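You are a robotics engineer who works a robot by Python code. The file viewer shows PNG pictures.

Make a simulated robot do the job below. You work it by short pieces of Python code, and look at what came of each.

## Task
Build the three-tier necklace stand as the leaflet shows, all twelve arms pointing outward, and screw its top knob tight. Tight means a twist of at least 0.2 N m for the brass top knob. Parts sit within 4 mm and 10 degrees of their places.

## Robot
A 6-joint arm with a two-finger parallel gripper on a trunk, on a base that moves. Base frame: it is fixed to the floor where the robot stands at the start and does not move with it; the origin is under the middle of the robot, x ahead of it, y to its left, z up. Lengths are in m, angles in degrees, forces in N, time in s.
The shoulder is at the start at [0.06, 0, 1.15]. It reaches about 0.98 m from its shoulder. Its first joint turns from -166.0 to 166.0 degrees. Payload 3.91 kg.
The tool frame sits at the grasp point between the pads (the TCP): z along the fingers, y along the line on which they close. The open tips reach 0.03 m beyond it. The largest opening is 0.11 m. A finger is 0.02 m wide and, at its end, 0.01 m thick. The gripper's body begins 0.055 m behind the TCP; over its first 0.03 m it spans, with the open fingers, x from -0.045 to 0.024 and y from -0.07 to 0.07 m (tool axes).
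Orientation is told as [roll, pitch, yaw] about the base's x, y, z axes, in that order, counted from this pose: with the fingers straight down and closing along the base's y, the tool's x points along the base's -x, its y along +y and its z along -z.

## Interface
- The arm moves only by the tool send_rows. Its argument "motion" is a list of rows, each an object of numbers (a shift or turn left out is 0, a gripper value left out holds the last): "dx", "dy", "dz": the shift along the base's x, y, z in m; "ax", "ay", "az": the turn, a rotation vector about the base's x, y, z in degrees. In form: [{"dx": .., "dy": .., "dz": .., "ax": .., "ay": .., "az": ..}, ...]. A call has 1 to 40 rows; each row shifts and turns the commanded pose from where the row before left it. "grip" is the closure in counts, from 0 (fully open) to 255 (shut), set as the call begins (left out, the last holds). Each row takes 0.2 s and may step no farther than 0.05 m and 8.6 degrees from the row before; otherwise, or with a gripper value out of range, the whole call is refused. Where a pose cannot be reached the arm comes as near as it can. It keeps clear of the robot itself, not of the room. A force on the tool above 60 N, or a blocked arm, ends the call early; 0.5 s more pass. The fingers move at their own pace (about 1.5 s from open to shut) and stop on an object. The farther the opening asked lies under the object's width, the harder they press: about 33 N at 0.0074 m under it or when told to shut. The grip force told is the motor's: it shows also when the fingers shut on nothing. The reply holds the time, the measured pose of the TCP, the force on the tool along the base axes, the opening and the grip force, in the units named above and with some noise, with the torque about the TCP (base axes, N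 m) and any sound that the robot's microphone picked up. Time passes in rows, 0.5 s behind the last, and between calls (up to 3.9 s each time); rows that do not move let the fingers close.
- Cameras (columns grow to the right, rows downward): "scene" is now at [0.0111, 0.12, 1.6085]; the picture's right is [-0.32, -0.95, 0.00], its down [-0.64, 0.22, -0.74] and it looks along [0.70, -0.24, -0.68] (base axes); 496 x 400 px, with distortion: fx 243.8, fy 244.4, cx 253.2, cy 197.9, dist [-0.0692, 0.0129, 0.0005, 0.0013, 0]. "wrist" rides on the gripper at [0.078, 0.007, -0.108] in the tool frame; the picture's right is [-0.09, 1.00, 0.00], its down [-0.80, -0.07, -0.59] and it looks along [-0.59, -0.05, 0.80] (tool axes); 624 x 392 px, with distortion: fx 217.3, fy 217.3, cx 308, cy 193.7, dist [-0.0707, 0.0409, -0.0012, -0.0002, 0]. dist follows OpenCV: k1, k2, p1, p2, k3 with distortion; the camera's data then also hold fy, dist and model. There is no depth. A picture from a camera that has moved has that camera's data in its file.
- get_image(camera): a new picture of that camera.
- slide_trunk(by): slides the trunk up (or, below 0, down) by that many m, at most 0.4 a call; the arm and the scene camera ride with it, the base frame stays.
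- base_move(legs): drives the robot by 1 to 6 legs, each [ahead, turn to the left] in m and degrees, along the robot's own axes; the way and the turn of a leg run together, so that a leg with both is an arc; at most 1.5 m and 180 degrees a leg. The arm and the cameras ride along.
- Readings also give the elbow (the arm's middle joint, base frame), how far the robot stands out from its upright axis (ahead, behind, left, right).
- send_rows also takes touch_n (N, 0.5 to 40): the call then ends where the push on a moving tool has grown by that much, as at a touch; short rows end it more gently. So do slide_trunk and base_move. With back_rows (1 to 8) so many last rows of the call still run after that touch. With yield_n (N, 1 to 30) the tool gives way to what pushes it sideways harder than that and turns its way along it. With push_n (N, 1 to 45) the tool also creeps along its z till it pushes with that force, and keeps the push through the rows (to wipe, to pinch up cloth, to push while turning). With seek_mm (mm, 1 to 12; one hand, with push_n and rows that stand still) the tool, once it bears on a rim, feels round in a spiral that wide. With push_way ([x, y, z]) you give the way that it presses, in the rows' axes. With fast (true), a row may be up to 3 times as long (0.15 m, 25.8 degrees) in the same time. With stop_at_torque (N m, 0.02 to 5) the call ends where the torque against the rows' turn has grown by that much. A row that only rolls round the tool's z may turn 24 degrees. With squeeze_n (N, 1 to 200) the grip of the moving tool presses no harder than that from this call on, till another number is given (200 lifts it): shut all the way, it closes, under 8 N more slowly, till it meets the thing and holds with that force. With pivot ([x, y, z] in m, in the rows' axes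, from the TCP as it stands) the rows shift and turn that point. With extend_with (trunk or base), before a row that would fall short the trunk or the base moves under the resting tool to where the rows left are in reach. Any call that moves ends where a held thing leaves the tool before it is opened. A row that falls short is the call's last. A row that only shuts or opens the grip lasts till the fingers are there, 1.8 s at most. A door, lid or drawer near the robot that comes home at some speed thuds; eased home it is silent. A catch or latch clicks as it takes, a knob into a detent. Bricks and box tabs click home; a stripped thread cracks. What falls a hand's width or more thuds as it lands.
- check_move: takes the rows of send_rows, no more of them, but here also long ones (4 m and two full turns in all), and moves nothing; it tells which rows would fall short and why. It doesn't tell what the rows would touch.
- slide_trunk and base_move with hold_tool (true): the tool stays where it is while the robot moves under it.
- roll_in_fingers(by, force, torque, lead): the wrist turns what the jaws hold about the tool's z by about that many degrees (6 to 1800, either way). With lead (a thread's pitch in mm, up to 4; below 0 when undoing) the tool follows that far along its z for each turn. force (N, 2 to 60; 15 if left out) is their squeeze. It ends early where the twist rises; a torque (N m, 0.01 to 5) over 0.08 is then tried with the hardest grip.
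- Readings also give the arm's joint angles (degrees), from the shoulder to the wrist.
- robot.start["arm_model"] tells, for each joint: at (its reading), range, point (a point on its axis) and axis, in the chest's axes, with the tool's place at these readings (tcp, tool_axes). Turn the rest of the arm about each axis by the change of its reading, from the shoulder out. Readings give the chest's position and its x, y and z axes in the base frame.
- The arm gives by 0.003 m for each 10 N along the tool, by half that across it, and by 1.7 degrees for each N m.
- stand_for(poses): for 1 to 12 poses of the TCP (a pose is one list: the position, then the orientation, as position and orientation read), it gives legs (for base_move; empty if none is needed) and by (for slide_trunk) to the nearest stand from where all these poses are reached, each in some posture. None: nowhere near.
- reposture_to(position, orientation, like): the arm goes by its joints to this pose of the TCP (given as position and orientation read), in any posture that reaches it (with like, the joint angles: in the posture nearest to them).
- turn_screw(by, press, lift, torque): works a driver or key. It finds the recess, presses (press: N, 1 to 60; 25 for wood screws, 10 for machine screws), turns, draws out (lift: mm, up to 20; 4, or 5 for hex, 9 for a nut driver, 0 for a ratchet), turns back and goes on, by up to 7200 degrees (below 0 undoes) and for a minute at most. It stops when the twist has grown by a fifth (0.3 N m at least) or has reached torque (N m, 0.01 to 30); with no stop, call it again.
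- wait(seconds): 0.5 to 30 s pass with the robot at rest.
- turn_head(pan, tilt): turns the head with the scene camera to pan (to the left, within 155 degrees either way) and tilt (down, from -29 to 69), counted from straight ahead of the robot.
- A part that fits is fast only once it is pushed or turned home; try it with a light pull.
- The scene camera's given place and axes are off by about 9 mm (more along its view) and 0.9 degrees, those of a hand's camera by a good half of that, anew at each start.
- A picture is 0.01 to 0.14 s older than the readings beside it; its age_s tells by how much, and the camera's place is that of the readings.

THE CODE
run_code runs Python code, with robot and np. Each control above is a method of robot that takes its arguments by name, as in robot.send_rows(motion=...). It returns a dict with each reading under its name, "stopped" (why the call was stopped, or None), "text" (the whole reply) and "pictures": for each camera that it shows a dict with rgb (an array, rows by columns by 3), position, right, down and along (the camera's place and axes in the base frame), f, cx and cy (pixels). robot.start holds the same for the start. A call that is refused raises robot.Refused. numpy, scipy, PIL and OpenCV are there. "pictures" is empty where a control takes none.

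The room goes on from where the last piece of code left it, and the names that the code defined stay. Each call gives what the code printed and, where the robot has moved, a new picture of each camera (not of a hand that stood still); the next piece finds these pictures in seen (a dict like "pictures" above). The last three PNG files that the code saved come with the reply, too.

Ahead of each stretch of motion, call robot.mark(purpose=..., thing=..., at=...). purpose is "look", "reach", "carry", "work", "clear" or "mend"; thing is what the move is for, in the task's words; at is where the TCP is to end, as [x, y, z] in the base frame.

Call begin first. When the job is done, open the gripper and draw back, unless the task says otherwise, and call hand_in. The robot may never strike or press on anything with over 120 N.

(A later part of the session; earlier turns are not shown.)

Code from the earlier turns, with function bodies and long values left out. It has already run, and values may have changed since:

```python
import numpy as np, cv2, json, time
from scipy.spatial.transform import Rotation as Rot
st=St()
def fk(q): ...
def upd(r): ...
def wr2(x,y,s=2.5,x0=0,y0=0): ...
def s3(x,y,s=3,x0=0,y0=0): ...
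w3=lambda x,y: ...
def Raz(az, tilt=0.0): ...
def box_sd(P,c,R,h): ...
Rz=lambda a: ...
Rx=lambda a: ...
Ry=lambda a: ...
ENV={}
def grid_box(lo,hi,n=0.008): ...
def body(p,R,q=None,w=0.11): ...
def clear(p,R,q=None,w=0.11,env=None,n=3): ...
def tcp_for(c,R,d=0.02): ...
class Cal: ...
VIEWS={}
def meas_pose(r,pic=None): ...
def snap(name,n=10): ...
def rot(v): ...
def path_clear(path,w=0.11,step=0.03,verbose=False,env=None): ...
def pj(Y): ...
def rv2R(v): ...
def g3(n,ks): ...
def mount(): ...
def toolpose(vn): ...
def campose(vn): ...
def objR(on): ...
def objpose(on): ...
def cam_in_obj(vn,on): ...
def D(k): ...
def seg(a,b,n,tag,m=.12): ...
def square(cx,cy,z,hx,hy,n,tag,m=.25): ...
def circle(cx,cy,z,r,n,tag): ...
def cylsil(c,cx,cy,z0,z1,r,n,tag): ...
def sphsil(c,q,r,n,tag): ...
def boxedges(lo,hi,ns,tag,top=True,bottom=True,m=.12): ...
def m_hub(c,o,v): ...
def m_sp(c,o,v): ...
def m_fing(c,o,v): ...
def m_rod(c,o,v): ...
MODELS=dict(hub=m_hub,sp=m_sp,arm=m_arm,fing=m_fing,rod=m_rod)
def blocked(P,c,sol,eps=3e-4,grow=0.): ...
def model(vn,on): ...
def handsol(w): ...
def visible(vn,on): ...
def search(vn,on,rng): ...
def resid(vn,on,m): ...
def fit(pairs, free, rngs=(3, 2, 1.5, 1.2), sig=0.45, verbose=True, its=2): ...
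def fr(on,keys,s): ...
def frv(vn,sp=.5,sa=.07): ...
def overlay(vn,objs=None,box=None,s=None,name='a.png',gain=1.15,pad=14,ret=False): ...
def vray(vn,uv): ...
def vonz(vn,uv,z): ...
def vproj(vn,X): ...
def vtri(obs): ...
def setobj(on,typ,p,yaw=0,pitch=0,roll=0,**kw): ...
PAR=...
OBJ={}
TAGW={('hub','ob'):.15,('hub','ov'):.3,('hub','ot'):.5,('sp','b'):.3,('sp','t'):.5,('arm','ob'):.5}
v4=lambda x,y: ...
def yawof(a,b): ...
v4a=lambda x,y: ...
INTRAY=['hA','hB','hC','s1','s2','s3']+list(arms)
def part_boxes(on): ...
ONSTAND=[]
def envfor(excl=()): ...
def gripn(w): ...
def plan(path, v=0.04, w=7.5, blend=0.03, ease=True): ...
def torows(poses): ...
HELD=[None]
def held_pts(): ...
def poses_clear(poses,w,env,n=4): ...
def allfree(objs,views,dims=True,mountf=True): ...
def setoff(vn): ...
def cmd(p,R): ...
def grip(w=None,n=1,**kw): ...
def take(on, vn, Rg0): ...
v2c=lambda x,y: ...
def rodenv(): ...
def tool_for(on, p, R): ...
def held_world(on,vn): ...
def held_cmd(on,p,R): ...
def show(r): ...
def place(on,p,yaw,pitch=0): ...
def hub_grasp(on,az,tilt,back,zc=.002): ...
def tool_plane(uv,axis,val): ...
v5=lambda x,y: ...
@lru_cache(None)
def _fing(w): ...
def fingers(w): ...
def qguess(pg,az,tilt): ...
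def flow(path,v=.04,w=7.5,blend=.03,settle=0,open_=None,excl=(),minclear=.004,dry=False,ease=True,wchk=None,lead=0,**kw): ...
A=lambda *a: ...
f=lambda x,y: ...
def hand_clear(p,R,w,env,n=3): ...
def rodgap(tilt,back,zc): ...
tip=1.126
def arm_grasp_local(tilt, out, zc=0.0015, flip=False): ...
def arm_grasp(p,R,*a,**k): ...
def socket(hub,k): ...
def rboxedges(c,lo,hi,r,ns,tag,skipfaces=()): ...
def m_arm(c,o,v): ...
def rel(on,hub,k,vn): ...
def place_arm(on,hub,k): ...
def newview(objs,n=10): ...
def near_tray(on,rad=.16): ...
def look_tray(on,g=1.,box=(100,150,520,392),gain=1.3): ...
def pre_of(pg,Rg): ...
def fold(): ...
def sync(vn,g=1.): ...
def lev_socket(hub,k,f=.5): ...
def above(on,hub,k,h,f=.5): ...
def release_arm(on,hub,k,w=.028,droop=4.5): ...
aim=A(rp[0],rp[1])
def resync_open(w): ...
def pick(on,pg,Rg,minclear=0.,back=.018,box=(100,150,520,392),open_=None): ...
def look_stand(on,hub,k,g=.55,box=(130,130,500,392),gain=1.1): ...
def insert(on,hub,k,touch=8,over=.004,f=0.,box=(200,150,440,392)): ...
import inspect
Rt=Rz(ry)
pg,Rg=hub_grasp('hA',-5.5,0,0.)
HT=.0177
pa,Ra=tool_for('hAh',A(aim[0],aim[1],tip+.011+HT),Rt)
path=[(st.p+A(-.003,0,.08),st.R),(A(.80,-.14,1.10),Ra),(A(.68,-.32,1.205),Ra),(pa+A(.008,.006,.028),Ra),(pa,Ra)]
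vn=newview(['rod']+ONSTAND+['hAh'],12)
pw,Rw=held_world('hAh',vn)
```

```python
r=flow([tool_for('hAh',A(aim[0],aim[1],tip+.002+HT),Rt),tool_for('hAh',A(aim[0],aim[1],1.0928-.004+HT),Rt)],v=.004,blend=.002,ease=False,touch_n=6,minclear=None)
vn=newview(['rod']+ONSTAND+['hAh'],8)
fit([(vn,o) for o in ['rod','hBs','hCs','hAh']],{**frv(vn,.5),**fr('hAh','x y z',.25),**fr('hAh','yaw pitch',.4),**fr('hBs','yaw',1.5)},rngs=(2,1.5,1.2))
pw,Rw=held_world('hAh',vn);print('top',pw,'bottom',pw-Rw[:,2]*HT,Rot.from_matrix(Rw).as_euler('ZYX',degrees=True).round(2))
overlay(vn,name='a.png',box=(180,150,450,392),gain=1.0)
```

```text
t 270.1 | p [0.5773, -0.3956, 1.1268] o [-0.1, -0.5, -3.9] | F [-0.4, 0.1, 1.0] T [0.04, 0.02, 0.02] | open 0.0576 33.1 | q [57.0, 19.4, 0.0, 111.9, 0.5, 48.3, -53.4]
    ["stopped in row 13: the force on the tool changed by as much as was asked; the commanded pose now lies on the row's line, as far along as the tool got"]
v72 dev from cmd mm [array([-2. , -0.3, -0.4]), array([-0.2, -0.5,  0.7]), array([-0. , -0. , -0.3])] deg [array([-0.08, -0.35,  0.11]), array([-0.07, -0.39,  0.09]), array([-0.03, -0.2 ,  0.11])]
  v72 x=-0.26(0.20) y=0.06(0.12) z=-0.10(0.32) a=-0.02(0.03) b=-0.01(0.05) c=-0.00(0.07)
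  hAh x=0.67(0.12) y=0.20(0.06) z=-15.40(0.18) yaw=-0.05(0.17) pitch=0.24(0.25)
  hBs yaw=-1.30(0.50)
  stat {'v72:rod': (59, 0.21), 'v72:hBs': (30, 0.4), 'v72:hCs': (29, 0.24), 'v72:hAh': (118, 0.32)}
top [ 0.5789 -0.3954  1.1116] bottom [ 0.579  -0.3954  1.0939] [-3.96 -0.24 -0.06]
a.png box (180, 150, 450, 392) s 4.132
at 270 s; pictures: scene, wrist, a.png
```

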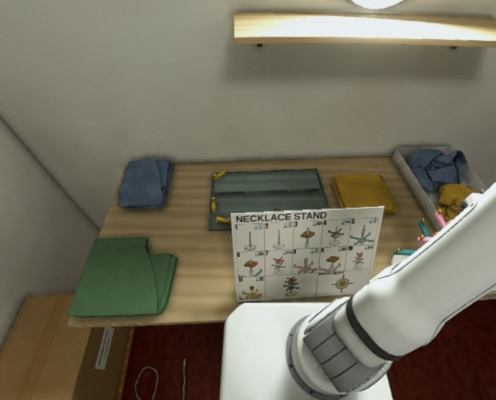

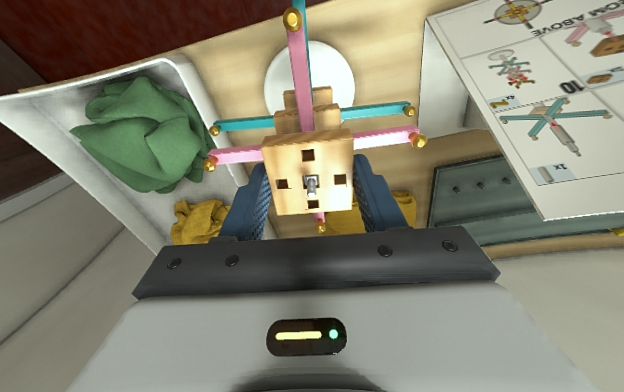

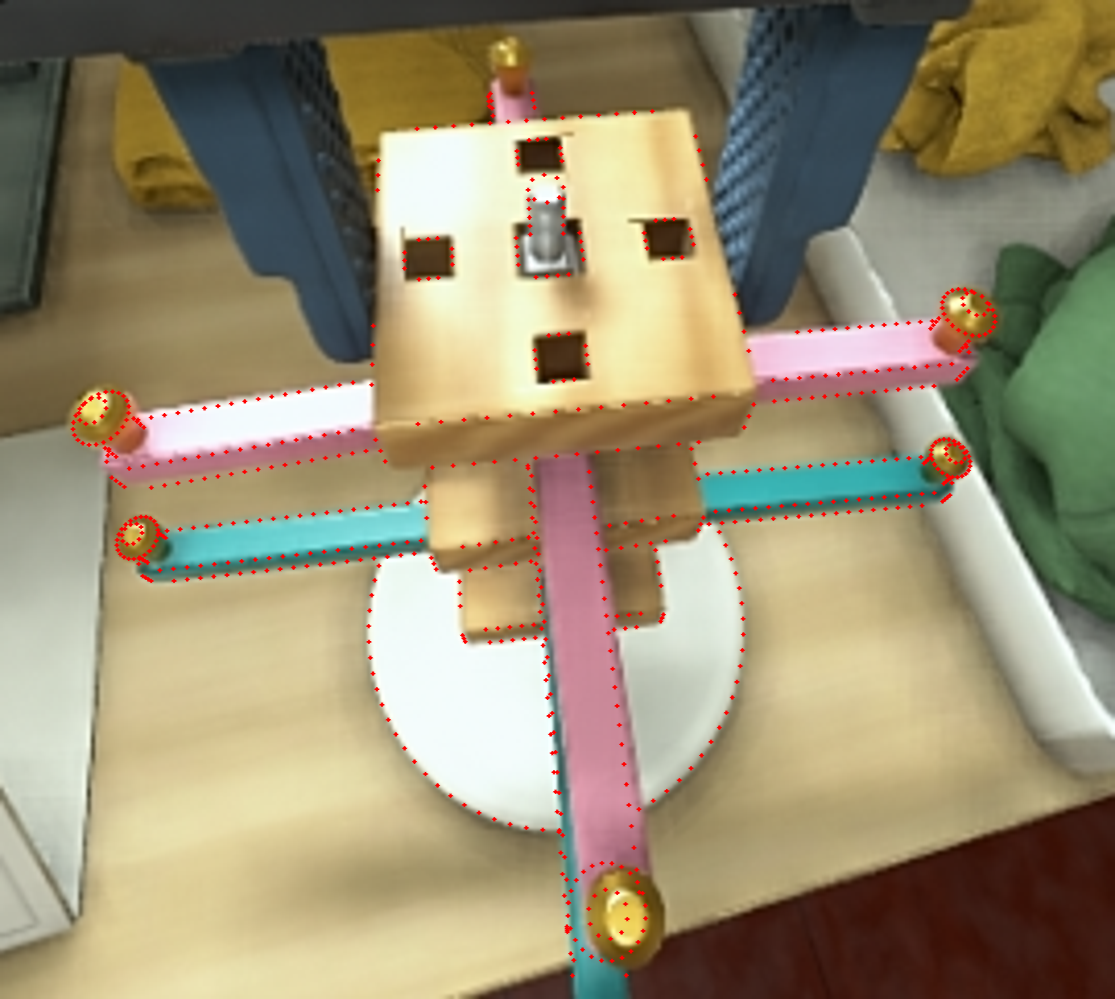

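```python
import dis
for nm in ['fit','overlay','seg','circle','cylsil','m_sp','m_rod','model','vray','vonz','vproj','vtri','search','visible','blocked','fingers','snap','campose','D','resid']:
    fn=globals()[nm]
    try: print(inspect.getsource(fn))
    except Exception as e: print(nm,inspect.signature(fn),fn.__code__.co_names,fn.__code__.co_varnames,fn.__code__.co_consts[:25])
print(MODELS.keys(),VIEWS['v54'].keys(),ENV['knob'])
o=m_sp(np.array([.1,.0,.1]),OBJ['s3'],None)
print(type(o),len(o),o[1]);print(type(o[0]),len(o[0]),[ (np.shape(x) if not isinstance(x,str) else x) for x in o[0][0]] if isinstance(o[0],list) else [np.shape(x) for x in o[0]])
```

```text
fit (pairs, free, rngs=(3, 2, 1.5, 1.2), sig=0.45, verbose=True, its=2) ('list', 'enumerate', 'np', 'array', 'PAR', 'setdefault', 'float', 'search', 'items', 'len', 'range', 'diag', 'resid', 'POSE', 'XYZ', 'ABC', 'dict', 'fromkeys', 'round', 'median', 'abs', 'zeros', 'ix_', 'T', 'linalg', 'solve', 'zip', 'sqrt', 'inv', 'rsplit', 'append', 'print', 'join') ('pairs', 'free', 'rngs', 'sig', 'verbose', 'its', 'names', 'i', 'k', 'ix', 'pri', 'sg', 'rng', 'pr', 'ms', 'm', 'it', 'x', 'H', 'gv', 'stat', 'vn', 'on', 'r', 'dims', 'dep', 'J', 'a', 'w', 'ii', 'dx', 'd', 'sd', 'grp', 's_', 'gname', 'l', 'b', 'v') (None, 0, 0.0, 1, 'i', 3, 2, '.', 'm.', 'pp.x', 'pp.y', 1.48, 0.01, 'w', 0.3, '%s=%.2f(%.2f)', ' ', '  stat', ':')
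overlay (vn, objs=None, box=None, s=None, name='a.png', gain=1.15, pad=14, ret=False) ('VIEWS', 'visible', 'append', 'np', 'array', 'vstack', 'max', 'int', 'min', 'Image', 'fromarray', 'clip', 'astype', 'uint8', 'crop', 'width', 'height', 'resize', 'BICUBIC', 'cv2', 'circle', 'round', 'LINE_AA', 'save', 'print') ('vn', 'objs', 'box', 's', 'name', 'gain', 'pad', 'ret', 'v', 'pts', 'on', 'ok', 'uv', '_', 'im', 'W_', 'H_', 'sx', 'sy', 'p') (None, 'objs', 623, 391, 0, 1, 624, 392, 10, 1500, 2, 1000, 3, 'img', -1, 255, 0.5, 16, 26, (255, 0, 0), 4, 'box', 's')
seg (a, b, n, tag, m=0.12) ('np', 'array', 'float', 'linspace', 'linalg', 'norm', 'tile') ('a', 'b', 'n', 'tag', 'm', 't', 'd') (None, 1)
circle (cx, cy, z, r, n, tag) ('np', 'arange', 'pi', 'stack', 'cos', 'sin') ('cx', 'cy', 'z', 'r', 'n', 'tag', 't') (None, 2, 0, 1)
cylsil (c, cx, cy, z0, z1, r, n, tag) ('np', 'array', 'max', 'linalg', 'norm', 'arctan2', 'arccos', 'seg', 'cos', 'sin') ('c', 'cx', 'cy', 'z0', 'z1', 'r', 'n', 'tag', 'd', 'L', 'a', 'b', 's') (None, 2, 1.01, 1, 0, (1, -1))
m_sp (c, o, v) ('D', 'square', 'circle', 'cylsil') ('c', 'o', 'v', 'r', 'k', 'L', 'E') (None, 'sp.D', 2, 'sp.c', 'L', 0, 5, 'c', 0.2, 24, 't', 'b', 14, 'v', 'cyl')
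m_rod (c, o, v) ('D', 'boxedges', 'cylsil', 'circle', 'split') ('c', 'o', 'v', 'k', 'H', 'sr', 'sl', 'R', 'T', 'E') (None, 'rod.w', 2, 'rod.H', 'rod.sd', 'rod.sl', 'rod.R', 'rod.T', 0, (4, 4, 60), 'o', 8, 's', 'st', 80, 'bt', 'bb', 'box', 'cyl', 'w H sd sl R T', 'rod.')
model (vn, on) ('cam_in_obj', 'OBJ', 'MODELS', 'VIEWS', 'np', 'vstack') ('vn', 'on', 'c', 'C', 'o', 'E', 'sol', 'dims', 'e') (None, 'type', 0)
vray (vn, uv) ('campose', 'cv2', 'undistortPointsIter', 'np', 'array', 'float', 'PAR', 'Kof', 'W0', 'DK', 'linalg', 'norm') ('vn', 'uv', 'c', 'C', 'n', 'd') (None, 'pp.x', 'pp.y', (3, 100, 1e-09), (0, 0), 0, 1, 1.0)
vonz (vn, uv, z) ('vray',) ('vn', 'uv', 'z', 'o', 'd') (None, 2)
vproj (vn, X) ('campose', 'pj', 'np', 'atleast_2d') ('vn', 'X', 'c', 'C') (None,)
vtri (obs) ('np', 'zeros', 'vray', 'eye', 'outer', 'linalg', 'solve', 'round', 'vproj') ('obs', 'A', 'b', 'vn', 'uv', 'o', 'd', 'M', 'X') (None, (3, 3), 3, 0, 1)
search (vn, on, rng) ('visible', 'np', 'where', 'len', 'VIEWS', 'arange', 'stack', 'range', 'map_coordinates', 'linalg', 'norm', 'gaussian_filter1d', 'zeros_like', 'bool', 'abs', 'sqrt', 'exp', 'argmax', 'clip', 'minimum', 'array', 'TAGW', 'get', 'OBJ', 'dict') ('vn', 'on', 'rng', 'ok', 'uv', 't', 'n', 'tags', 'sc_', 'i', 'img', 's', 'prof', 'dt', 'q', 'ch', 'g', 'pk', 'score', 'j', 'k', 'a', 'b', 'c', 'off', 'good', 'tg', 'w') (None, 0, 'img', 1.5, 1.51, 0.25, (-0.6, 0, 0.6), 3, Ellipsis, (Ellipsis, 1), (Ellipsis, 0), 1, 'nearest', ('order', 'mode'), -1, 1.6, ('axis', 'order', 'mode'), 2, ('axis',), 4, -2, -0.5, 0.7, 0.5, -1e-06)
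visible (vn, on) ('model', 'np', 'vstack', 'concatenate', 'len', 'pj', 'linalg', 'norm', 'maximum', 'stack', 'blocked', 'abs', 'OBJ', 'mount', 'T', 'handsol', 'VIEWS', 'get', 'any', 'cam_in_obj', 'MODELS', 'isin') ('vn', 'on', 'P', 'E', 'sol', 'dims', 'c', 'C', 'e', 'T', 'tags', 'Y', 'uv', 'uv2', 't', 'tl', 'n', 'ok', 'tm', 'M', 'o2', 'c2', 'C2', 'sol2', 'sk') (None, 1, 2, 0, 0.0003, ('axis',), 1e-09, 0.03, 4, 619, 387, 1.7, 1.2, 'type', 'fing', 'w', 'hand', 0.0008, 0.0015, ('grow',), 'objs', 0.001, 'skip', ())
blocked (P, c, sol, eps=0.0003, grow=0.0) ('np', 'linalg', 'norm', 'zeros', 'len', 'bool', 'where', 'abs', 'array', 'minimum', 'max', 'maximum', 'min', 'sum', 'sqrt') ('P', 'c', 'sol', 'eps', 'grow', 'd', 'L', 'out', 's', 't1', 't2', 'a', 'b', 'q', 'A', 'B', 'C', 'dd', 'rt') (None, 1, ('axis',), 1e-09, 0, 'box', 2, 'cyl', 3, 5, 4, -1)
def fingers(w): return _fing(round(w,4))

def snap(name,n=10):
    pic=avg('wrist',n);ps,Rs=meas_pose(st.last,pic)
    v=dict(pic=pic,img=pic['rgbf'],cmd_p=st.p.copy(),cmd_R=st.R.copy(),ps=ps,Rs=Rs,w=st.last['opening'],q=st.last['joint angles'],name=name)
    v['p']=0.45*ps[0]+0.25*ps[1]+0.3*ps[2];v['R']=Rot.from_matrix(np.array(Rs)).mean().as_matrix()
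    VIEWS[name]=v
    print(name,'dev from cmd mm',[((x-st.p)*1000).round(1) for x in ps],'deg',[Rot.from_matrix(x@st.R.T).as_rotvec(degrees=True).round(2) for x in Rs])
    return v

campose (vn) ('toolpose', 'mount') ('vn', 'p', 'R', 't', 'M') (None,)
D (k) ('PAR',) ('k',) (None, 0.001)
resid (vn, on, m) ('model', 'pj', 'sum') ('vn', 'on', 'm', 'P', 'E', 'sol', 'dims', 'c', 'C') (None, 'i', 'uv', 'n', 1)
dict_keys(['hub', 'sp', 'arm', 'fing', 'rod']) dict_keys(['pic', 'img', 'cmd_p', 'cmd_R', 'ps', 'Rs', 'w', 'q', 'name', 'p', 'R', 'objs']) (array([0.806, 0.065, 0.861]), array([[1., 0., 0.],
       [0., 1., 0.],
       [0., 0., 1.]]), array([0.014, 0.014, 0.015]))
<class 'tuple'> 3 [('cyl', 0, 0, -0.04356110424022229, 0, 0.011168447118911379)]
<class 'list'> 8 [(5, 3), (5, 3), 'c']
at 270 s; pictures: none, as the robot has not moved
```

```python
print(o[2],TAGW)
PAR.update({'kb.D':27.5,'kb.t':19.,'kb.c':4.,'kb.h':16.,'kb.n':19.,'kb.H':29.})
def m_knob(c,o,v):
    r=D('kb.D')/2;rt=D('kb.t')/2;ch=D('kb.c');h=D('kb.h');rn=D('kb.n')/2;H=D('kb.H')
    E=[circle(0,0,0,rt,20,'kt'),circle(0,0,-ch,r,32,'ku'),circle(0,0,-h,r,32,'kl'),circle(0,0,-H,rn,24,'kb')]
    s1=cylsil(c,0,0,-h,-ch,r,5,'kv');s2=cylsil(c,0,0,-H,-h,rn,5,'kn')
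    E+=s1+s2
    return E,[('cyl',0,0,-h,-ch,r),('cyl',0,0,-ch,0,rt),('cyl',0,0,-H,-h,rn)],['kb.'+k for k in 'D t c h n H'.split()]
MODELS['knob']=m_knob
setobj('K','knob',A(.806,.065,.876),0,0,0)
KV=['v53','v54','v61','v69','v70','v65']
ims=[]
for v in KV:
    uv=vproj(v,A(.806,.065,.862))[0];print(v,uv)
    b=(int(uv[0]-45),int(uv[1]-45),int(uv[0]+45),int(uv[1]+45))
    im=overlay(v,objs=['K'],box=b,s=5,ret=True,gain=1.5);ims.append(np.array(im))
from PIL import Image
hh=min(i.shape[0] for i in ims);ww=min(i.shape[1] for i in ims)
Image.fromarray(np.vstack([np.hstack([i[:hh,:ww] for i in ims[:3]]),np.hstack([i[:hh,:ww] for i in ims[3:]])])).save('a.png')
```

```text
['sp.D', 'sp.c', 'L.s3'] {('hub', 'ob'): 0.15, ('hub', 'ov'): 0.3, ('hub', 'ot'): 0.5, ('sp', 'b'): 0.3, ('sp', 't'): 0.5, ('arm', 'oi'): 0.12, ('arm', 'oib'): 0.1, ('arm', 'ox'): 0, ('arm', 'oxb'): 0, ('arm', 'osb'): 0.4, ('arm', 'pi'): 0.1, ('arm', 'px'): 0, ('arm', 'cap'): 0.15, ('arm', 'ring'): 0.6, ('arm', 'stem'): 0.5}
v53 [244.2004 186.5102]
v54 [234.8163 211.1463]
v61 [298.2821 199.8336]
v69 [305.7533  55.6138]
v70 [300.7325  61.3102]
v65 [423.6265 220.636 ]
at 270 s; pictures: a.png
```

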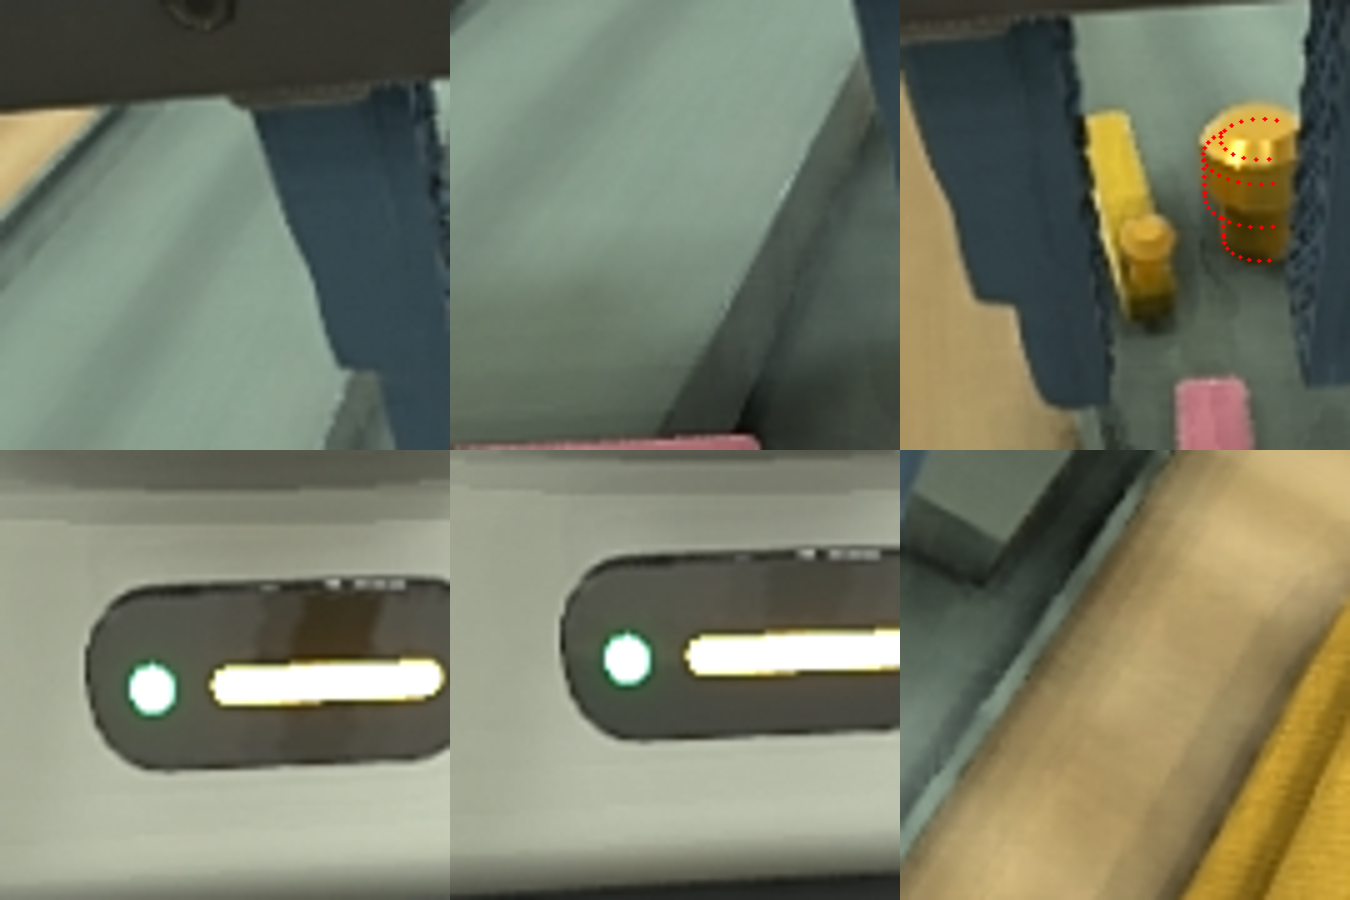

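```python
def kmont(KV,on='K',r=40):
    ims=[]
    for v in KV:
        c=objpose(on)[0]-A(0,0,.015) if 'hand' not in OBJ[on] else held_world(on,v)[0]-A(0,0,.015)
        uv=A(623,391,0)[:2]-vproj(v,c)[0]
        b=(int(uv[0]-r),int(uv[1]-r),int(uv[0]+r),int(uv[1]+r))
        ims.append(np.array(overlay(v,objs=[on],box=b,s=6,ret=True,gain=1.5)))
    while len(ims)%3: ims.append(ims[0]*0)
    hh=min(i.shape[0] for i in ims);ww=min(i.shape[1] for i in ims)
    Image.fromarray(np.vstack([np.hstack([i[:hh,:ww] for i in ims[j:j+3]]) for j in range(0,len(ims),3)])).save('a.png')
PAR.update({'K.z':880.,'kb.H':33.3,'kb.h':17.})
fit([(v,'K') for v in KV[:5]],{**fr('K','x y z',2.),**{'kb.'+k:1.5 for k in 'D t c h n H'.split()}},rngs=(3,2,1.5,1.2))
kmont(KV)
```

```text
Traceback (most recent call last):
  File "code117", line 12, in <module>
    fit([(v,'K') for v in KV[:5]],{**fr('K','x y z',2.),**{'kb.'+k:1.5 for k in 'D t c h n H'.split()}},rngs=(3,2,1.5,1.2))
    ~~~^^^^^^^^^^^^^^^^^^^^^^^^^^^^^^^^^^^^^^^^^^^^^^^^^^^^^^^^^^^^^^^^^^^^^^^^^^^^^^^^^^^^^^^^^^^^^^^^^^^^^^^^^^^^^^^^^^^^
TypeError: 'float' object is not subscriptable
at 270 s; pictures: none, as the robot has not moved
```

```python
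print(fr('K','x y z',2.))
fit([(v,'K') for v in KV[:5]],{**fr('K','x y z',2.),**fr('kb','D t c h n H',1.5)},rngs=(3,2,1.5,1.2))
kmont(KV)
```

```text
{'K.x': (None, 2.0), 'K.y': (None, 2.0), 'K.z': (None, 2.0)}
  K x=804.98(0.04) y=65.12(0.04) z=880.31(0.12)
  kb D=25.89(0.06) t=17.85(0.10) c=4.14(0.16) h=16.32(0.21) n=18.05(0.38) H=34.29(0.27)
  stat {'v53:K': (59, 0.28), 'v54:K': (71, 0.24), 'v61:K': (55, 0.3), 'v69:K': (58, 0.43), 'v70:K': (60, 0.29)}
at 270 s; pictures: a.png
```

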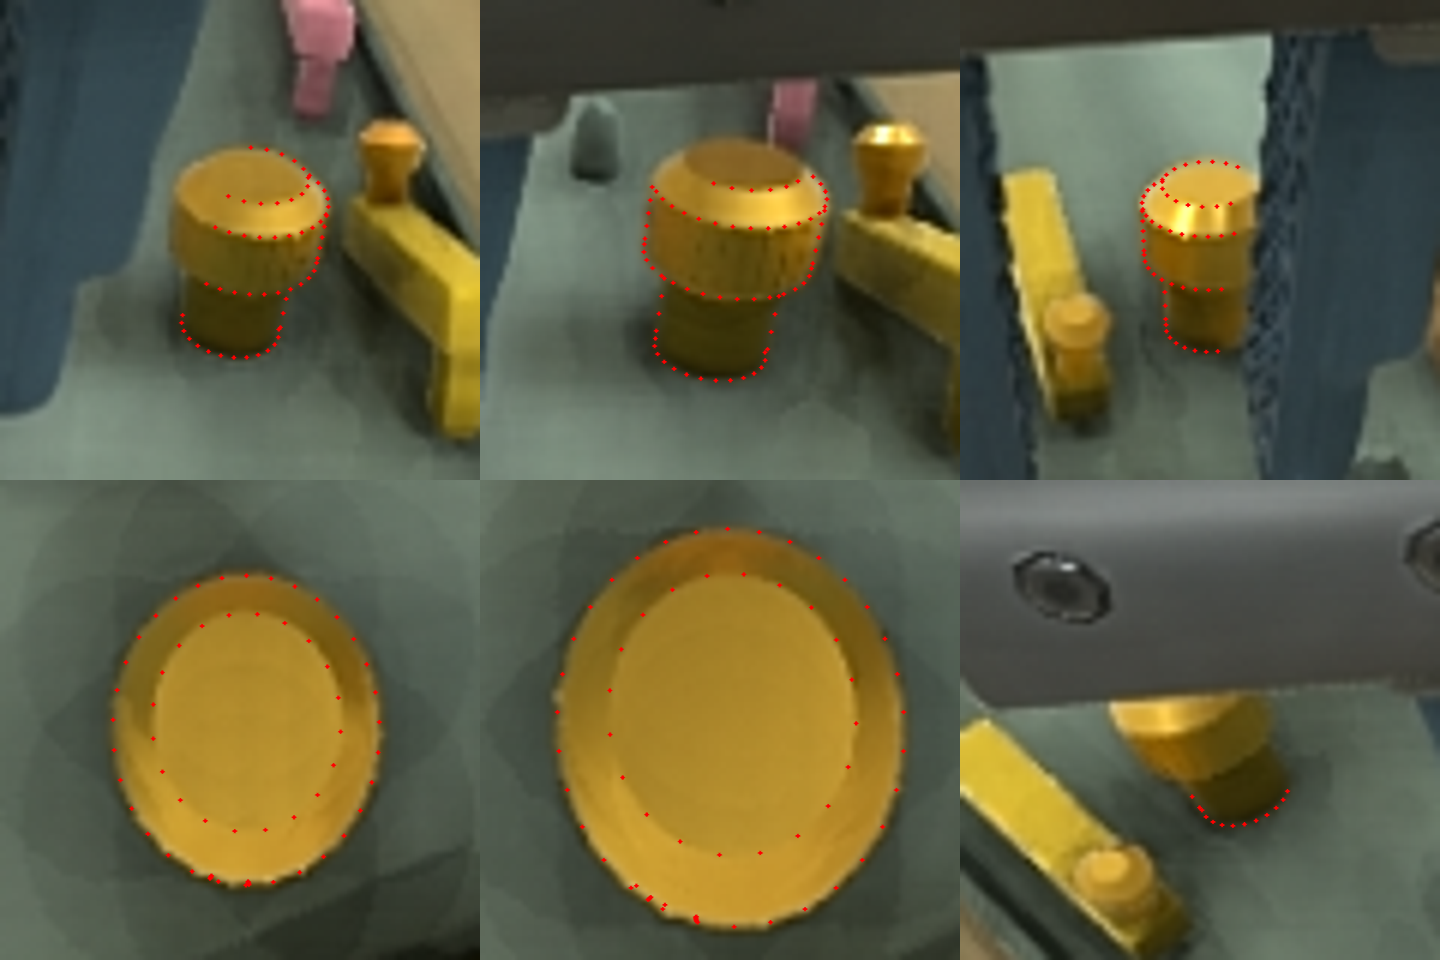

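```python
PAR['kb.H']=34.;PAR['K.z']=880.5
ENV.pop('knob')
KB=[]
for i in range(8):
    ENV['knob%d'%i]=(A(.805,.0651,.8725),Rz(22.5*i),A(.0131*np.cos(np.radians(11.25)),.0131*np.sin(np.radians(11.25)),.008));KB.append('knob%d'%i)
ENV['knobn']=(A(.805,.0651,.855),np.eye(3),A(.008,.008,.009));KB.append('knobn')
Fg=fingers(.024)
for z in (.03,.02,.01,0,-.01,-.02,-.04):
    s=Fg[np.abs(Fg[:,2]-z)<.003];print(z,np.abs(s[:,1]).min().round(4),np.abs(s[:,1]).max().round(4),s[:,0].min().round(4),s[:,0].max().round(4))
H0=HELD[0];HELD[0]=None
for on in ['Y4','Y3','Y2','Y1']:
  for flip in (False,True):
    for tl in ((-10,0,6) if not flip else (0,6,12,18)):
      for out in (.002,.008):
        pg,Rg=arm_grasp(*objpose(on),tl,out,zc=.002,flip=flip)
        az=yawof([0,0],-Rg[:2,0]);tilt=np.degrees(np.arcsin(np.dot(Rg[:,2],Rz(az)[:,0])))
        if on!='Y4' and out!=.008: continue
        q,e,o=clear(pg,Rg,qguess(pg,az,tilt),.024,envfor([on]),n=2)
        print(on,flip,tl,out,'az %.0f tilt %.0f'%(az,tilt),q.round(0),round(e,4),o)
HELD[0]=H0
```

```text
0.03 0.012 0.0222 -0.01 0.01
0.02 0.012 0.0222 -0.01 0.01
0.01 0.012 0.0222 -0.01 0.01
0 0.012 0.0272 -0.01 0.01
-0.01 0.012 0.0272 -0.01 0.01
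-0.02 0.012 0.0272 -0.01 0.01
-0.04 0.012 0.0272 -0.01 0.01
Y4 False -10 0.002 az 96 tilt 9 [  -6.   45.    0.  118.   27.   19. -115.] 0.0 [(0.0007, 'fing', 'knob6'), (0.0007, 'fing', 'knob7')]
Y4 False -10 0.008 az 96 tilt 9 [  -5.   45.    0.  118.   27.   19. -116.] 0.0 [(-0.0015, 'fing', 'knob7'), (-0.0006, 'fing', 'knob0')]
Y4 False 0 0.002 az 96 tilt 19 [  -1.   47.    0.  117.   47.   26. -139.] 0.0 [(-0.0008, 'fing', 'knob7'), (0.0003, 'fing', 'knob6')]
Y4 False 0 0.008 az 96 tilt 19 [  -0.   47.    0.  117.   47.   26. -140.] 0.0 [(-0.0025, 'fing', 'knob0'), (-0.0016, 'fing', 'knob7')]
Y4 False 6 0.002 az 96 tilt 25 [   2.   48.    0.  116.   54.   31. -148.] 0.0 [(-0.0014, 'fing', 'knob7'), (0.0003, 'fing', 'knob0')]
Y4 False 6 0.008 az 96 tilt 25 [   2.   48.    0.  116.   53.   31. -148.] 0.0 [(-0.0022, 'fing', 'knob0'), (-0.0016, 'fing', 'knob7')]
Y4 True 0 0.002 az -84 tilt -19 [ -1.  47.   0. 117.  47.  26.  41.] 0.0 [(-0.0008, 'fing', 'knob7'), (0.0003, 'fing', 'knob6')]
Y4 True 0 0.008 az -84 tilt -19 [ -0.  47.   0. 117.  47.  26.  40.] 0.0 [(-0.0025, 'fing', 'knob0'), (-0.0016, 'fing', 'knob7')]
Y4 True 6 0.002 az -84 tilt -13 [ -4.  46.   0. 117.  37.  21.  53.] 0.0 [(-0.0, 'fing', 'knob7'), (0.0003, 'fing', 'knob6')]
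Y4 True 6 0.008 az -84 tilt -13 [ -3.  46.   0. 117.  37.  21.  53.] 0.0 [(-0.0016, 'fing', 'knob7'), (-0.0014, 'fing', 'knob0')]
Y4 True 12 0.002 az -84 tilt -7 [ -7.  45.   0. 118.  21.  19.  71.] 0.0 [(0.001, 'fing', 'knob6'), (0.0012, 'fing', 'knob7')]
Y4 True 12 0.008 az -84 tilt -7 [ -6.  45.   0. 118.  21.  18.  70.] 0.0 [(-0.0016, 'fing', 'knob7'), (-0.0001, 'fing', 'knob0')]
Y4 True 18 0.002 az -84 tilt -1 [-10.  45.   0. 117.   2.  18.  92.] 0.0 [(0.0019, 'fing', 'knob6'), (0.0023, 'fing', 'knob7')]
Y4 True 18 0.008 az -84 tilt -1 [ -9.  45.   0. 118.   2.  18.  92.] 0.0 [(-0.0014, 'fing', 'knob7'), (0.0004, 'fing', 'knob6')]
Y3 False -10 0.008 az 89 tilt 8 [-29.  49.   0. 106.  20.  21. -79.] 0.0 [(0.0088, 'fing', 'rimF'), (0.0148, 'fing', 'floor')]
Y3 False 0 0.008 az 89 tilt 18 [ -25.   49.    0.  110.   53.   21. -114.] 0.0 [(0.0076, 'fing', 'rimF'), (0.0114, 'fing', 'floor')]
Y3 False 6 0.008 az 89 tilt 24 [ -22.   50.    0.  111.   70.   24. -132.] 0.0 [(0.0076, 'fing', 'rimF'), (0.0114, 'fing', 'floor')]
Y3 True 0 0.008 az -91 tilt -18 [-25.  49.   0. 110.  53.  21.  66.] 0.0 [(0.0076, 'fing', 'rimF'), (0.0114, 'fing', 'floor')]
Y3 True 6 0.008 az -91 tilt -12 [-27.  49.   0. 108.  33.  20.  87.] 0.0 [(0.0082, 'fing', 'rimF'), (0.0134, 'fing', 'floor')]
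Y3 True 12 0.008 az -91 tilt -6 [-29.  49.   0. 106.  15.  22. 107.] 0.0 [(0.0092, 'fing', 'rimF'), (0.0154, 'fing', 'floor')]
Y3 True 18 0.008 az -91 tilt -0 [-32.  50.   0. 103.   1.  27. 122.] 0.0 [(0.0105, 'fing', 'rimF'), (0.0174, 'fing', 'floor')]
Y2 False -10 0.008 az -172 tilt 8 [ -30.   59.    0.   81.    4.   48. -161.] 0.0 [(0.0049, 'fing', 'rimL'), (0.0147, 'fing', 'floor')]
Y2 False 0 0.008 az -172 tilt 18 [ -29.   65.    0.   70.    7.   62. -163.] 0.0 [(0.0015, 'fing', 'rimL'), (0.0113, 'fing', 'floor')]
Y2 False 6 0.008 az -172 tilt 24 [ -28.   69.    0.   63.    9.   71. -164.] 0.0 [(0.0016, 'fing', 'rimL'), (0.0114, 'fing', 'floor')]
Y2 True 0 0.008 az 8 tilt -18 [-29.  65.   0.  70.   7.  62.  17.] 0.0 [(0.0015, 'fing', 'rimL'), (0.0113, 'fing', 'floor')]
Y2 True 6 0.008 az 8 tilt -12 [-30.  61.   0.  77.   6.  53.  18.] 0.0 [(0.0036, 'fing', 'rimL'), (0.0134, 'fing', 'floor')]
Y2 True 12 0.008 az 8 tilt -6 [-30.  58.   0.  83.   3.  45.  20.] 0.0 [(0.0056, 'fing', 'rimL'), (0.0154, 'fing', 'floor')]
Y2 True 18 0.008 az 8 tilt -0 [-31.  56.   0.  88.   0.  36.  23.] 0.0 [(0.0076, 'fing', 'rimL'), (0.0174, 'fing', 'floor')]
Y1 False -10 0.008 az -51 tilt -10 [-20.  82.   0.  31.  10.  71.  68.] 0.0 [(0.0017, 'fing', 'ridge'), (0.0032, 'hand', 'wall')]
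Y1 False 0 0.008 az -51 tilt 0 [-23.  77.   0.  40.  -0.  63.  74.] 0.0 [(0.0017, 'fing', 'ridge'), (0.0095, 'fing', 'rimB')]
Y1 False 6 0.008 az -51 tilt 6 [-25.  76.   0.  43.  -7.  60.  79.] 0.0 [(0.0017, 'fing', 'ridge'), (0.0113, 'fing', 'rimB')]
Y1 True 0 0.008 az 129 tilt -0 [ -23.   77.    0.   40.   -0.   63. -106.] 0.0 [(0.0017, 'fing', 'ridge'), (0.0095, 'fing', 'rimB')]
Y1 True 6 0.008 az 129 tilt 6 [ -21.   80.    0.   35.    6.   67. -110.] 0.0 [(0.0017, 'fing', 'ridge'), (0.0095, 'fing', 'rimB')]
Y1 True 12 0.008 az 129 tilt 12 [ -20.   83.    0.   28.   12.   73. -113.] 0.0 [(0.0017, 'fing', 'ridge'), (0.0082, 'cam', 'wall')]
Y1 True 18 0.008 az 129 tilt 18 [ -18.   91.    0.   11.   17.   84. -114.] 0.0105 [(-0.0359, 'upper', 'leaflet'), (-0.0007, 'cam', 'wall')]
at 270 s; pictures: none, as the robot has not moved
```

```python
H0=HELD[0];HELD[0]=None
on='Y4'
for tl in (-18,-12):
  for out in (-.002,0,.002):
    for w in (.020,.022):
        pg,Rg=arm_grasp(*objpose(on),tl,out,zc=.0015)
        az=yawof([0,0],-Rg[:2,0]);tilt=np.degrees(np.arcsin(np.dot(Rg[:,2],Rz(az)[:,0])))
        q,e,o=clear(pg,Rg,qguess(pg,az,tilt),w,envfor([on]),n=20)
        seen_=set();oo=[]
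        for d,k,nm in o:
            if nm[:4] not in seen_: seen_.add(nm[:4]);oo.append((d,k,nm))
        print(tl,out,w,'az %.0f tilt %.0f'%(az,tilt),q.round(0),oo[:4])
HELD[0]=H0
print(objpose('Y4'))
```

```text
-18 -0.002 0.02 az 96 tilt 1 [-11.  45.   0. 117.   2.  18. -87.] [(0.0062, 'fing', 'knob6'), (0.0109, 'fing', 'rimF'), (0.0207, 'fing', 'floor'), (0.0599, 'fore', 'leaflet')]
-18 -0.002 0.022 az 96 tilt 1 [-11.  45.   0. 117.   2.  18. -87.] [(0.0056, 'fing', 'knob6'), (0.0109, 'fing', 'rimF'), (0.0207, 'fing', 'floor'), (0.0599, 'fore', 'leaflet')]
-18 0 0.02 az 96 tilt 1 [-10.  45.   0. 117.   2.  18. -87.] [(0.0048, 'fing', 'knob6'), (0.0103, 'fing', 'rimF'), (0.0201, 'fing', 'floor'), (0.0598, 'fore', 'leaflet')]
-18 0 0.022 az 96 tilt 1 [-10.  45.   0. 117.   2.  18. -87.] [(0.0041, 'fing', 'knob6'), (0.0103, 'fing', 'rimF'), (0.0201, 'fing', 'floor'), (0.0598, 'fore', 'leaflet')]
-18 0.002 0.02 az 96 tilt 1 [-10.  45.   0. 117.   2.  18. -88.] [(0.0033, 'fing', 'knob6'), (0.0096, 'fing', 'rimF'), (0.0194, 'fing', 'floor'), (0.0596, 'fore', 'leaflet')]
-18 0.002 0.022 az 96 tilt 1 [-10.  45.   0. 117.   2.  18. -88.] [(0.0026, 'fing', 'knob6'), (0.0096, 'fing', 'rimF'), (0.0194, 'fing', 'floor'), (0.0596, 'fore', 'leaflet')]
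-12 -0.002 0.02 az 96 tilt 7 [  -8.   45.    0.  118.   21.   19. -108.] [(0.0053, 'fing', 'knob6'), (0.0089, 'fing', 'rimF'), (0.0187, 'fing', 'floor'), (0.0599, 'fore', 'leaflet')]
-12 -0.002 0.022 az 96 tilt 7 [  -8.   45.    0.  118.   21.   19. -108.] [(0.0047, 'fing', 'knob6'), (0.0089, 'fing', 'rimF'), (0.0187, 'fing', 'floor'), (0.0599, 'fore', 'leaflet')]
-12 0 0.02 az 96 tilt 7 [  -7.   45.    0.  118.   21.   19. -109.] [(0.0039, 'fing', 'knob6'), (0.0082, 'fing', 'rimF'), (0.018, 'fing', 'floor'), (0.0597, 'fore', 'leaflet')]
-12 0 0.022 az 96 tilt 7 [  -7.   45.    0.  118.   21.   19. -109.] [(0.0032, 'fing', 'knob6'), (0.0082, 'fing', 'rimF'), (0.018, 'fing', 'floor'), (0.0597, 'fore', 'leaflet')]
-12 0.002 0.02 az 96 tilt 7 [  -7.   45.    0.  118.   21.   18. -109.] [(0.0025, 'fing', 'knob6'), (0.0076, 'fing', 'rimF'), (0.0174, 'fing', 'floor'), (0.0596, 'fore', 'leaflet')]
-12 0.002 0.022 az 96 tilt 7 [  -7.   45.    0.  118.   21.   18. -109.] [(0.0018, 'fing', 'knob6'), (0.0076, 'fing', 'rimF'), (0.0174, 'fing', 'floor'), (0.0596, 'fore', 'leaflet')]
(array([0.7702, 0.0859, 0.8625]), array([[ 0.0978,  0.9947,  0.0328],
       [-0.943 ,  0.1032, -0.3165],
       [-0.3182,  0.    ,  0.948 ]]))
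at 270 s; pictures: none, as the robot has not moved
```

```python
robot.mark(purpose='clear',thing='top hub',at=[.58,-.393,1.18])
place('hA',A(.5800,-.3953,1.1108),-4.0)
resync_open(.074)
flow([(st.p+A(0,0,.052),st.R)],v=.03,excl=['hAs'],ease=False)
pg,Rg=arm_grasp(*objpose('Y4'),-12,-.002,zc=.0015);pp=pre_of(pg,Rg);print(pg,pp)
path=[(A(.68,-.30,1.21),Raz(20,0)),(A(.79,-.12,1.13),Raz(60,3)),(pp+A(.005,-.02,.07),Rg),(pp,Rg)]
robot.mark(purpose='reach',thing='yellow arm',at=pg.tolist())
flow(path,v=.045,w=8.3,blend=.055,settle=3,open_=.021,minclear=.008)
if 'K' not in INTRAY: pass
vn=newview(['Y4','K']);fit([(vn,'Y4'),(vn,'K')],frv(vn,.6,.1),rngs=(2.5,1.5,1.2));sync(vn,.6)
overlay(vn,name='a.png',box=(180,150,440,350),gain=1.4)
```

```text
t 270.9 | p [0.5774, -0.3957, 1.1265] o [0.0, -0.4, -3.9] | F [0.7, -0.2, 1.2] T [-0.04, 0.02, 0.01] | open 0.0745 0.1 | q [57.0, 19.4, 0.0, 112.0, 0.5, 48.3, -53.4]
    ['mean force: [-0.15, -0.02, 0.59]']
clear [(0.0308, ('fing', 's3s_0'), (0.578, -0.396, 1.14)), (0.0314, ('fing', 'rod'), (0.578, -0.396, 1.14)), (0.0506, ('fing', 'P4s_0'), (0.578, -0.396, 1.14)), (0.0513, ('fing', 'P3s_0'), (0.578, -0.396, 1.14))] 
  rows 2 qmin [ 57.  15.   0. 109.   0.  50. -53.] qmax [ 57.  18.   0. 111.   0.  56. -53.] max dq/row [0. 2. 0. 2. 0. 4. 0.]
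t 271.8 | p [0.5784, -0.3951, 1.179] o [-0.1, -0.5, -3.9] | F [0.2, 0.2, 0.3] T [0.0, 0.02, 0.0] | open 0.0745 0.1 | q [57.0, 15.5, 0.0, 108.6, 0.4, 55.6, -53.3]
[0.7705 0.0832 0.8963] [0.7708 0.0801 0.9341]
clear [(0.023, ('fing', 'knob6'), (0.771, 0.08, 0.934)), (0.023, ('fing', 'knob7'), (0.771, 0.08, 0.934)), (0.0234, ('fing', 'knob5'), (0.771, 0.08, 0.934)), (0.0241, ('fing', 'knob0'), (0.771, 0.08, 0.934))] 
  rows 16 qmin [  -7.   13.    0.  108.    0.   22. -105.] qmax [ 56.  40.   0. 119.  17.  59. -54.] max dq/row [5. 4. 0. 2. 3. 5. 5.]
t 275.8 | p [0.7746, 0.0814, 0.9341] o [0.1, -6.3, 96.0] | F [0.1, 0.5, 0.1] T [-0.03, -0.03, -0.03] | open 0.0207 0.0 | q [-7.3, 40.0, 0.0, 117.9, 16.3, 22.8, -103.9]
    ['mean force: [0.2, 0.15, -0.05]']
v73 dev from cmd mm [array([ 3.8,  1.3, -0. ]), array([ 3.8,  0.7, -0.4]), array([ 3.8, -0.4, -0.6])] deg [array([-0.26,  0.07,  0.09]), array([-0.31, -0.03,  0.2 ]), array([-0.42,  0.04,  0.1 ])]
  v73 x=-0.16(0.12) y=0.24(0.17) z=-0.39(0.30) a=0.02(0.10) b=0.02(0.09) c=-0.07(0.09)
  stat {'v73:Y4': (85, 0.32), 'v73:K': (77, 0.25)}
seen offset mm [ 3.64  0.88 -0.69] deg [-0.31  0.05  0.07]
a.png box (180, 150, 440, 350) s 5.0
at 276 s; pictures: scene, wrist, a.png
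```

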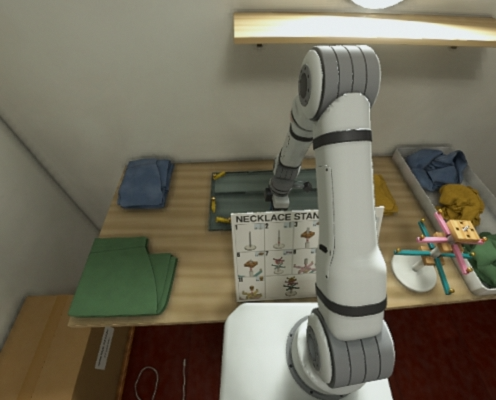

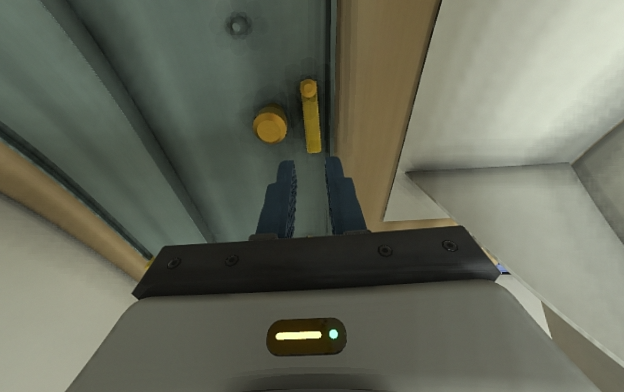

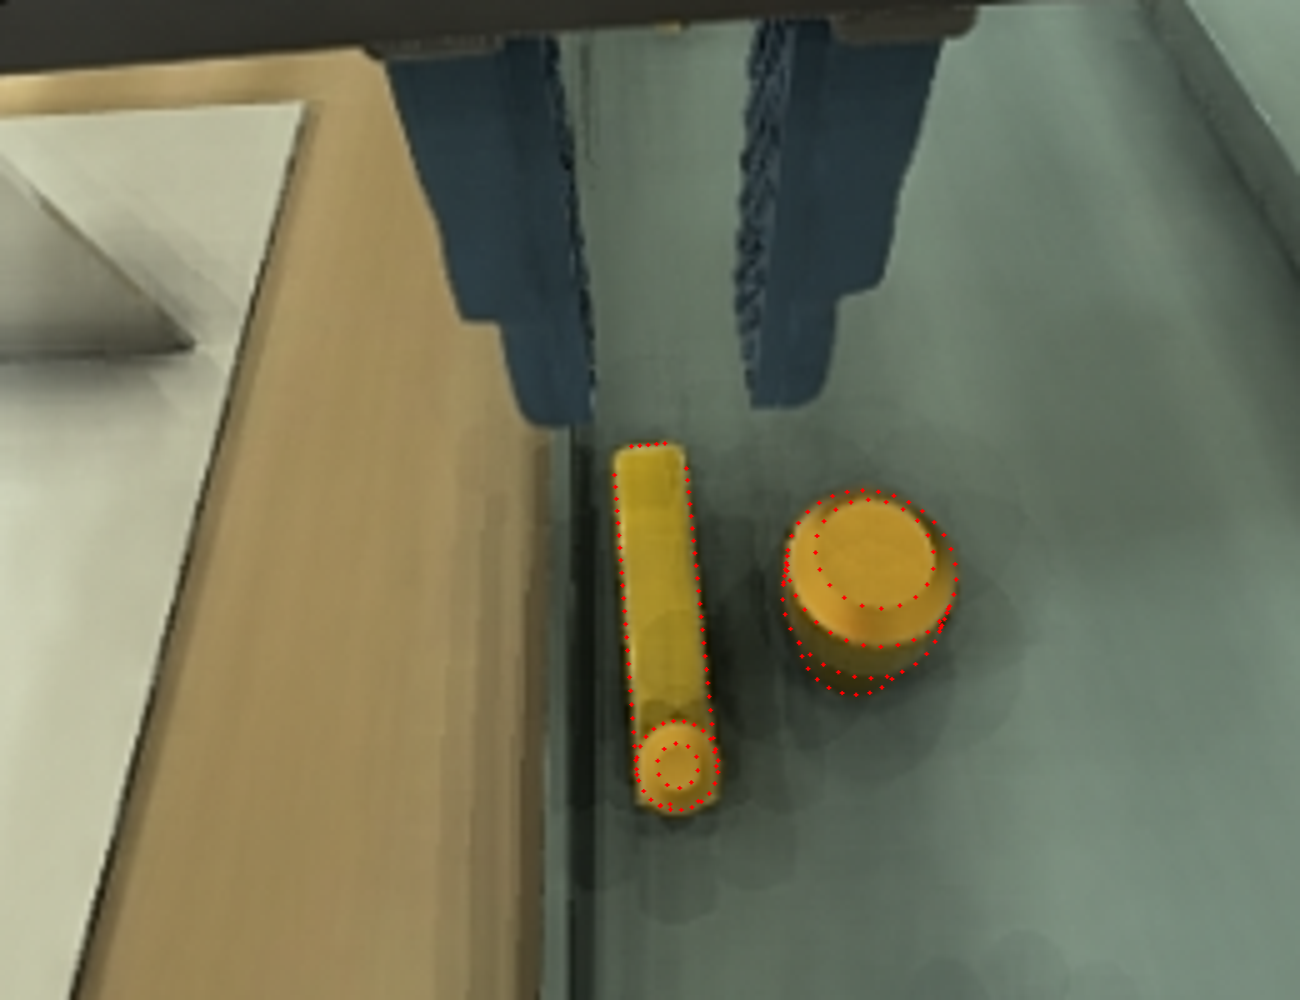

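```python
sync(vn,.15)
vn=pick('Y4',pg,Rg,back=.022,box=(180,150,440,350))
```

```text
seen offset mm [ 1.45  0.35 -0.28] deg [-0.13  0.02  0.03]
clear [(0.005, ('fing', 'knob6'), (0.771, 0.083, 0.9)), (0.0053, ('fing', 'knob7'), (0.771, 0.082, 0.904)), (0.0061, ('fing', 'knob5'), (0.771, 0.082, 0.911)), (0.0081, ('fing', 'knobn'), (0.77, 0.083, 0.896))] 
  rows 5 qmin [  -8.   40.    0.  118.   17.   19. -108.] qmax [  -7.   45.    0.  118.   21.   22. -105.] max dq/row [0. 1. 0. 0. 1. 1. 1.]
t 277.7 | p [0.7711, 0.0831, 0.8977] o [0.1, -6.3, 96.1] | F [-0.7, -0.1, 0.3] T [-0.04, 0.01, -0.01] | open 0.0207 0.0 | q [-7.6, 44.8, 0.0, 117.6, 20.1, 18.6, -107.5]
t 278.5 | p [0.7713, 0.0828, 0.8974] o [0.1, -6.8, 96.1] | F [-0.5, 0.1, 0.4] T [0.0, -0.02, 0.02] | open 0.0106 33.3 | q [-7.4, 44.9, 0.0, 117.6, 21.6, 18.7, -109.3]
    ['mean force: [-0.13, 0.11, 0.28]']
v74 dev from cmd mm [array([ 0.8, -0.4,  1.1]), array([-0.4, -0.4, -0.7]), array([-0.3, -1.7, -1.5])] deg [array([0.23, 0.12, 0.19]), array([0.21, 0.14, 0.23]), array([0.11, 0.02, 0.26])]
  v74 x=-0.06(0.09) y=0.58(0.19) z=0.23(0.35) a=0.02(0.08) b=-0.00(0.08) c=-0.01(0.08)
seen offset mm [ 0.13 -0.22  0.08] deg [0.21 0.09 0.22]
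in hand [  2.77   0.05 -33.93] [179.8   18.34   0.07]
  Y4h x=2.67(0.21) y=0.19(0.14) z=-33.94(0.34) yaw=180.10(0.24) pitch=18.06(0.31)
  stat {'v74:Y4h': (99, 0.45)}
a.png box (180, 150, 440, 350) s 5.0
at 279 s; pictures: scene, wrist, a.png
```

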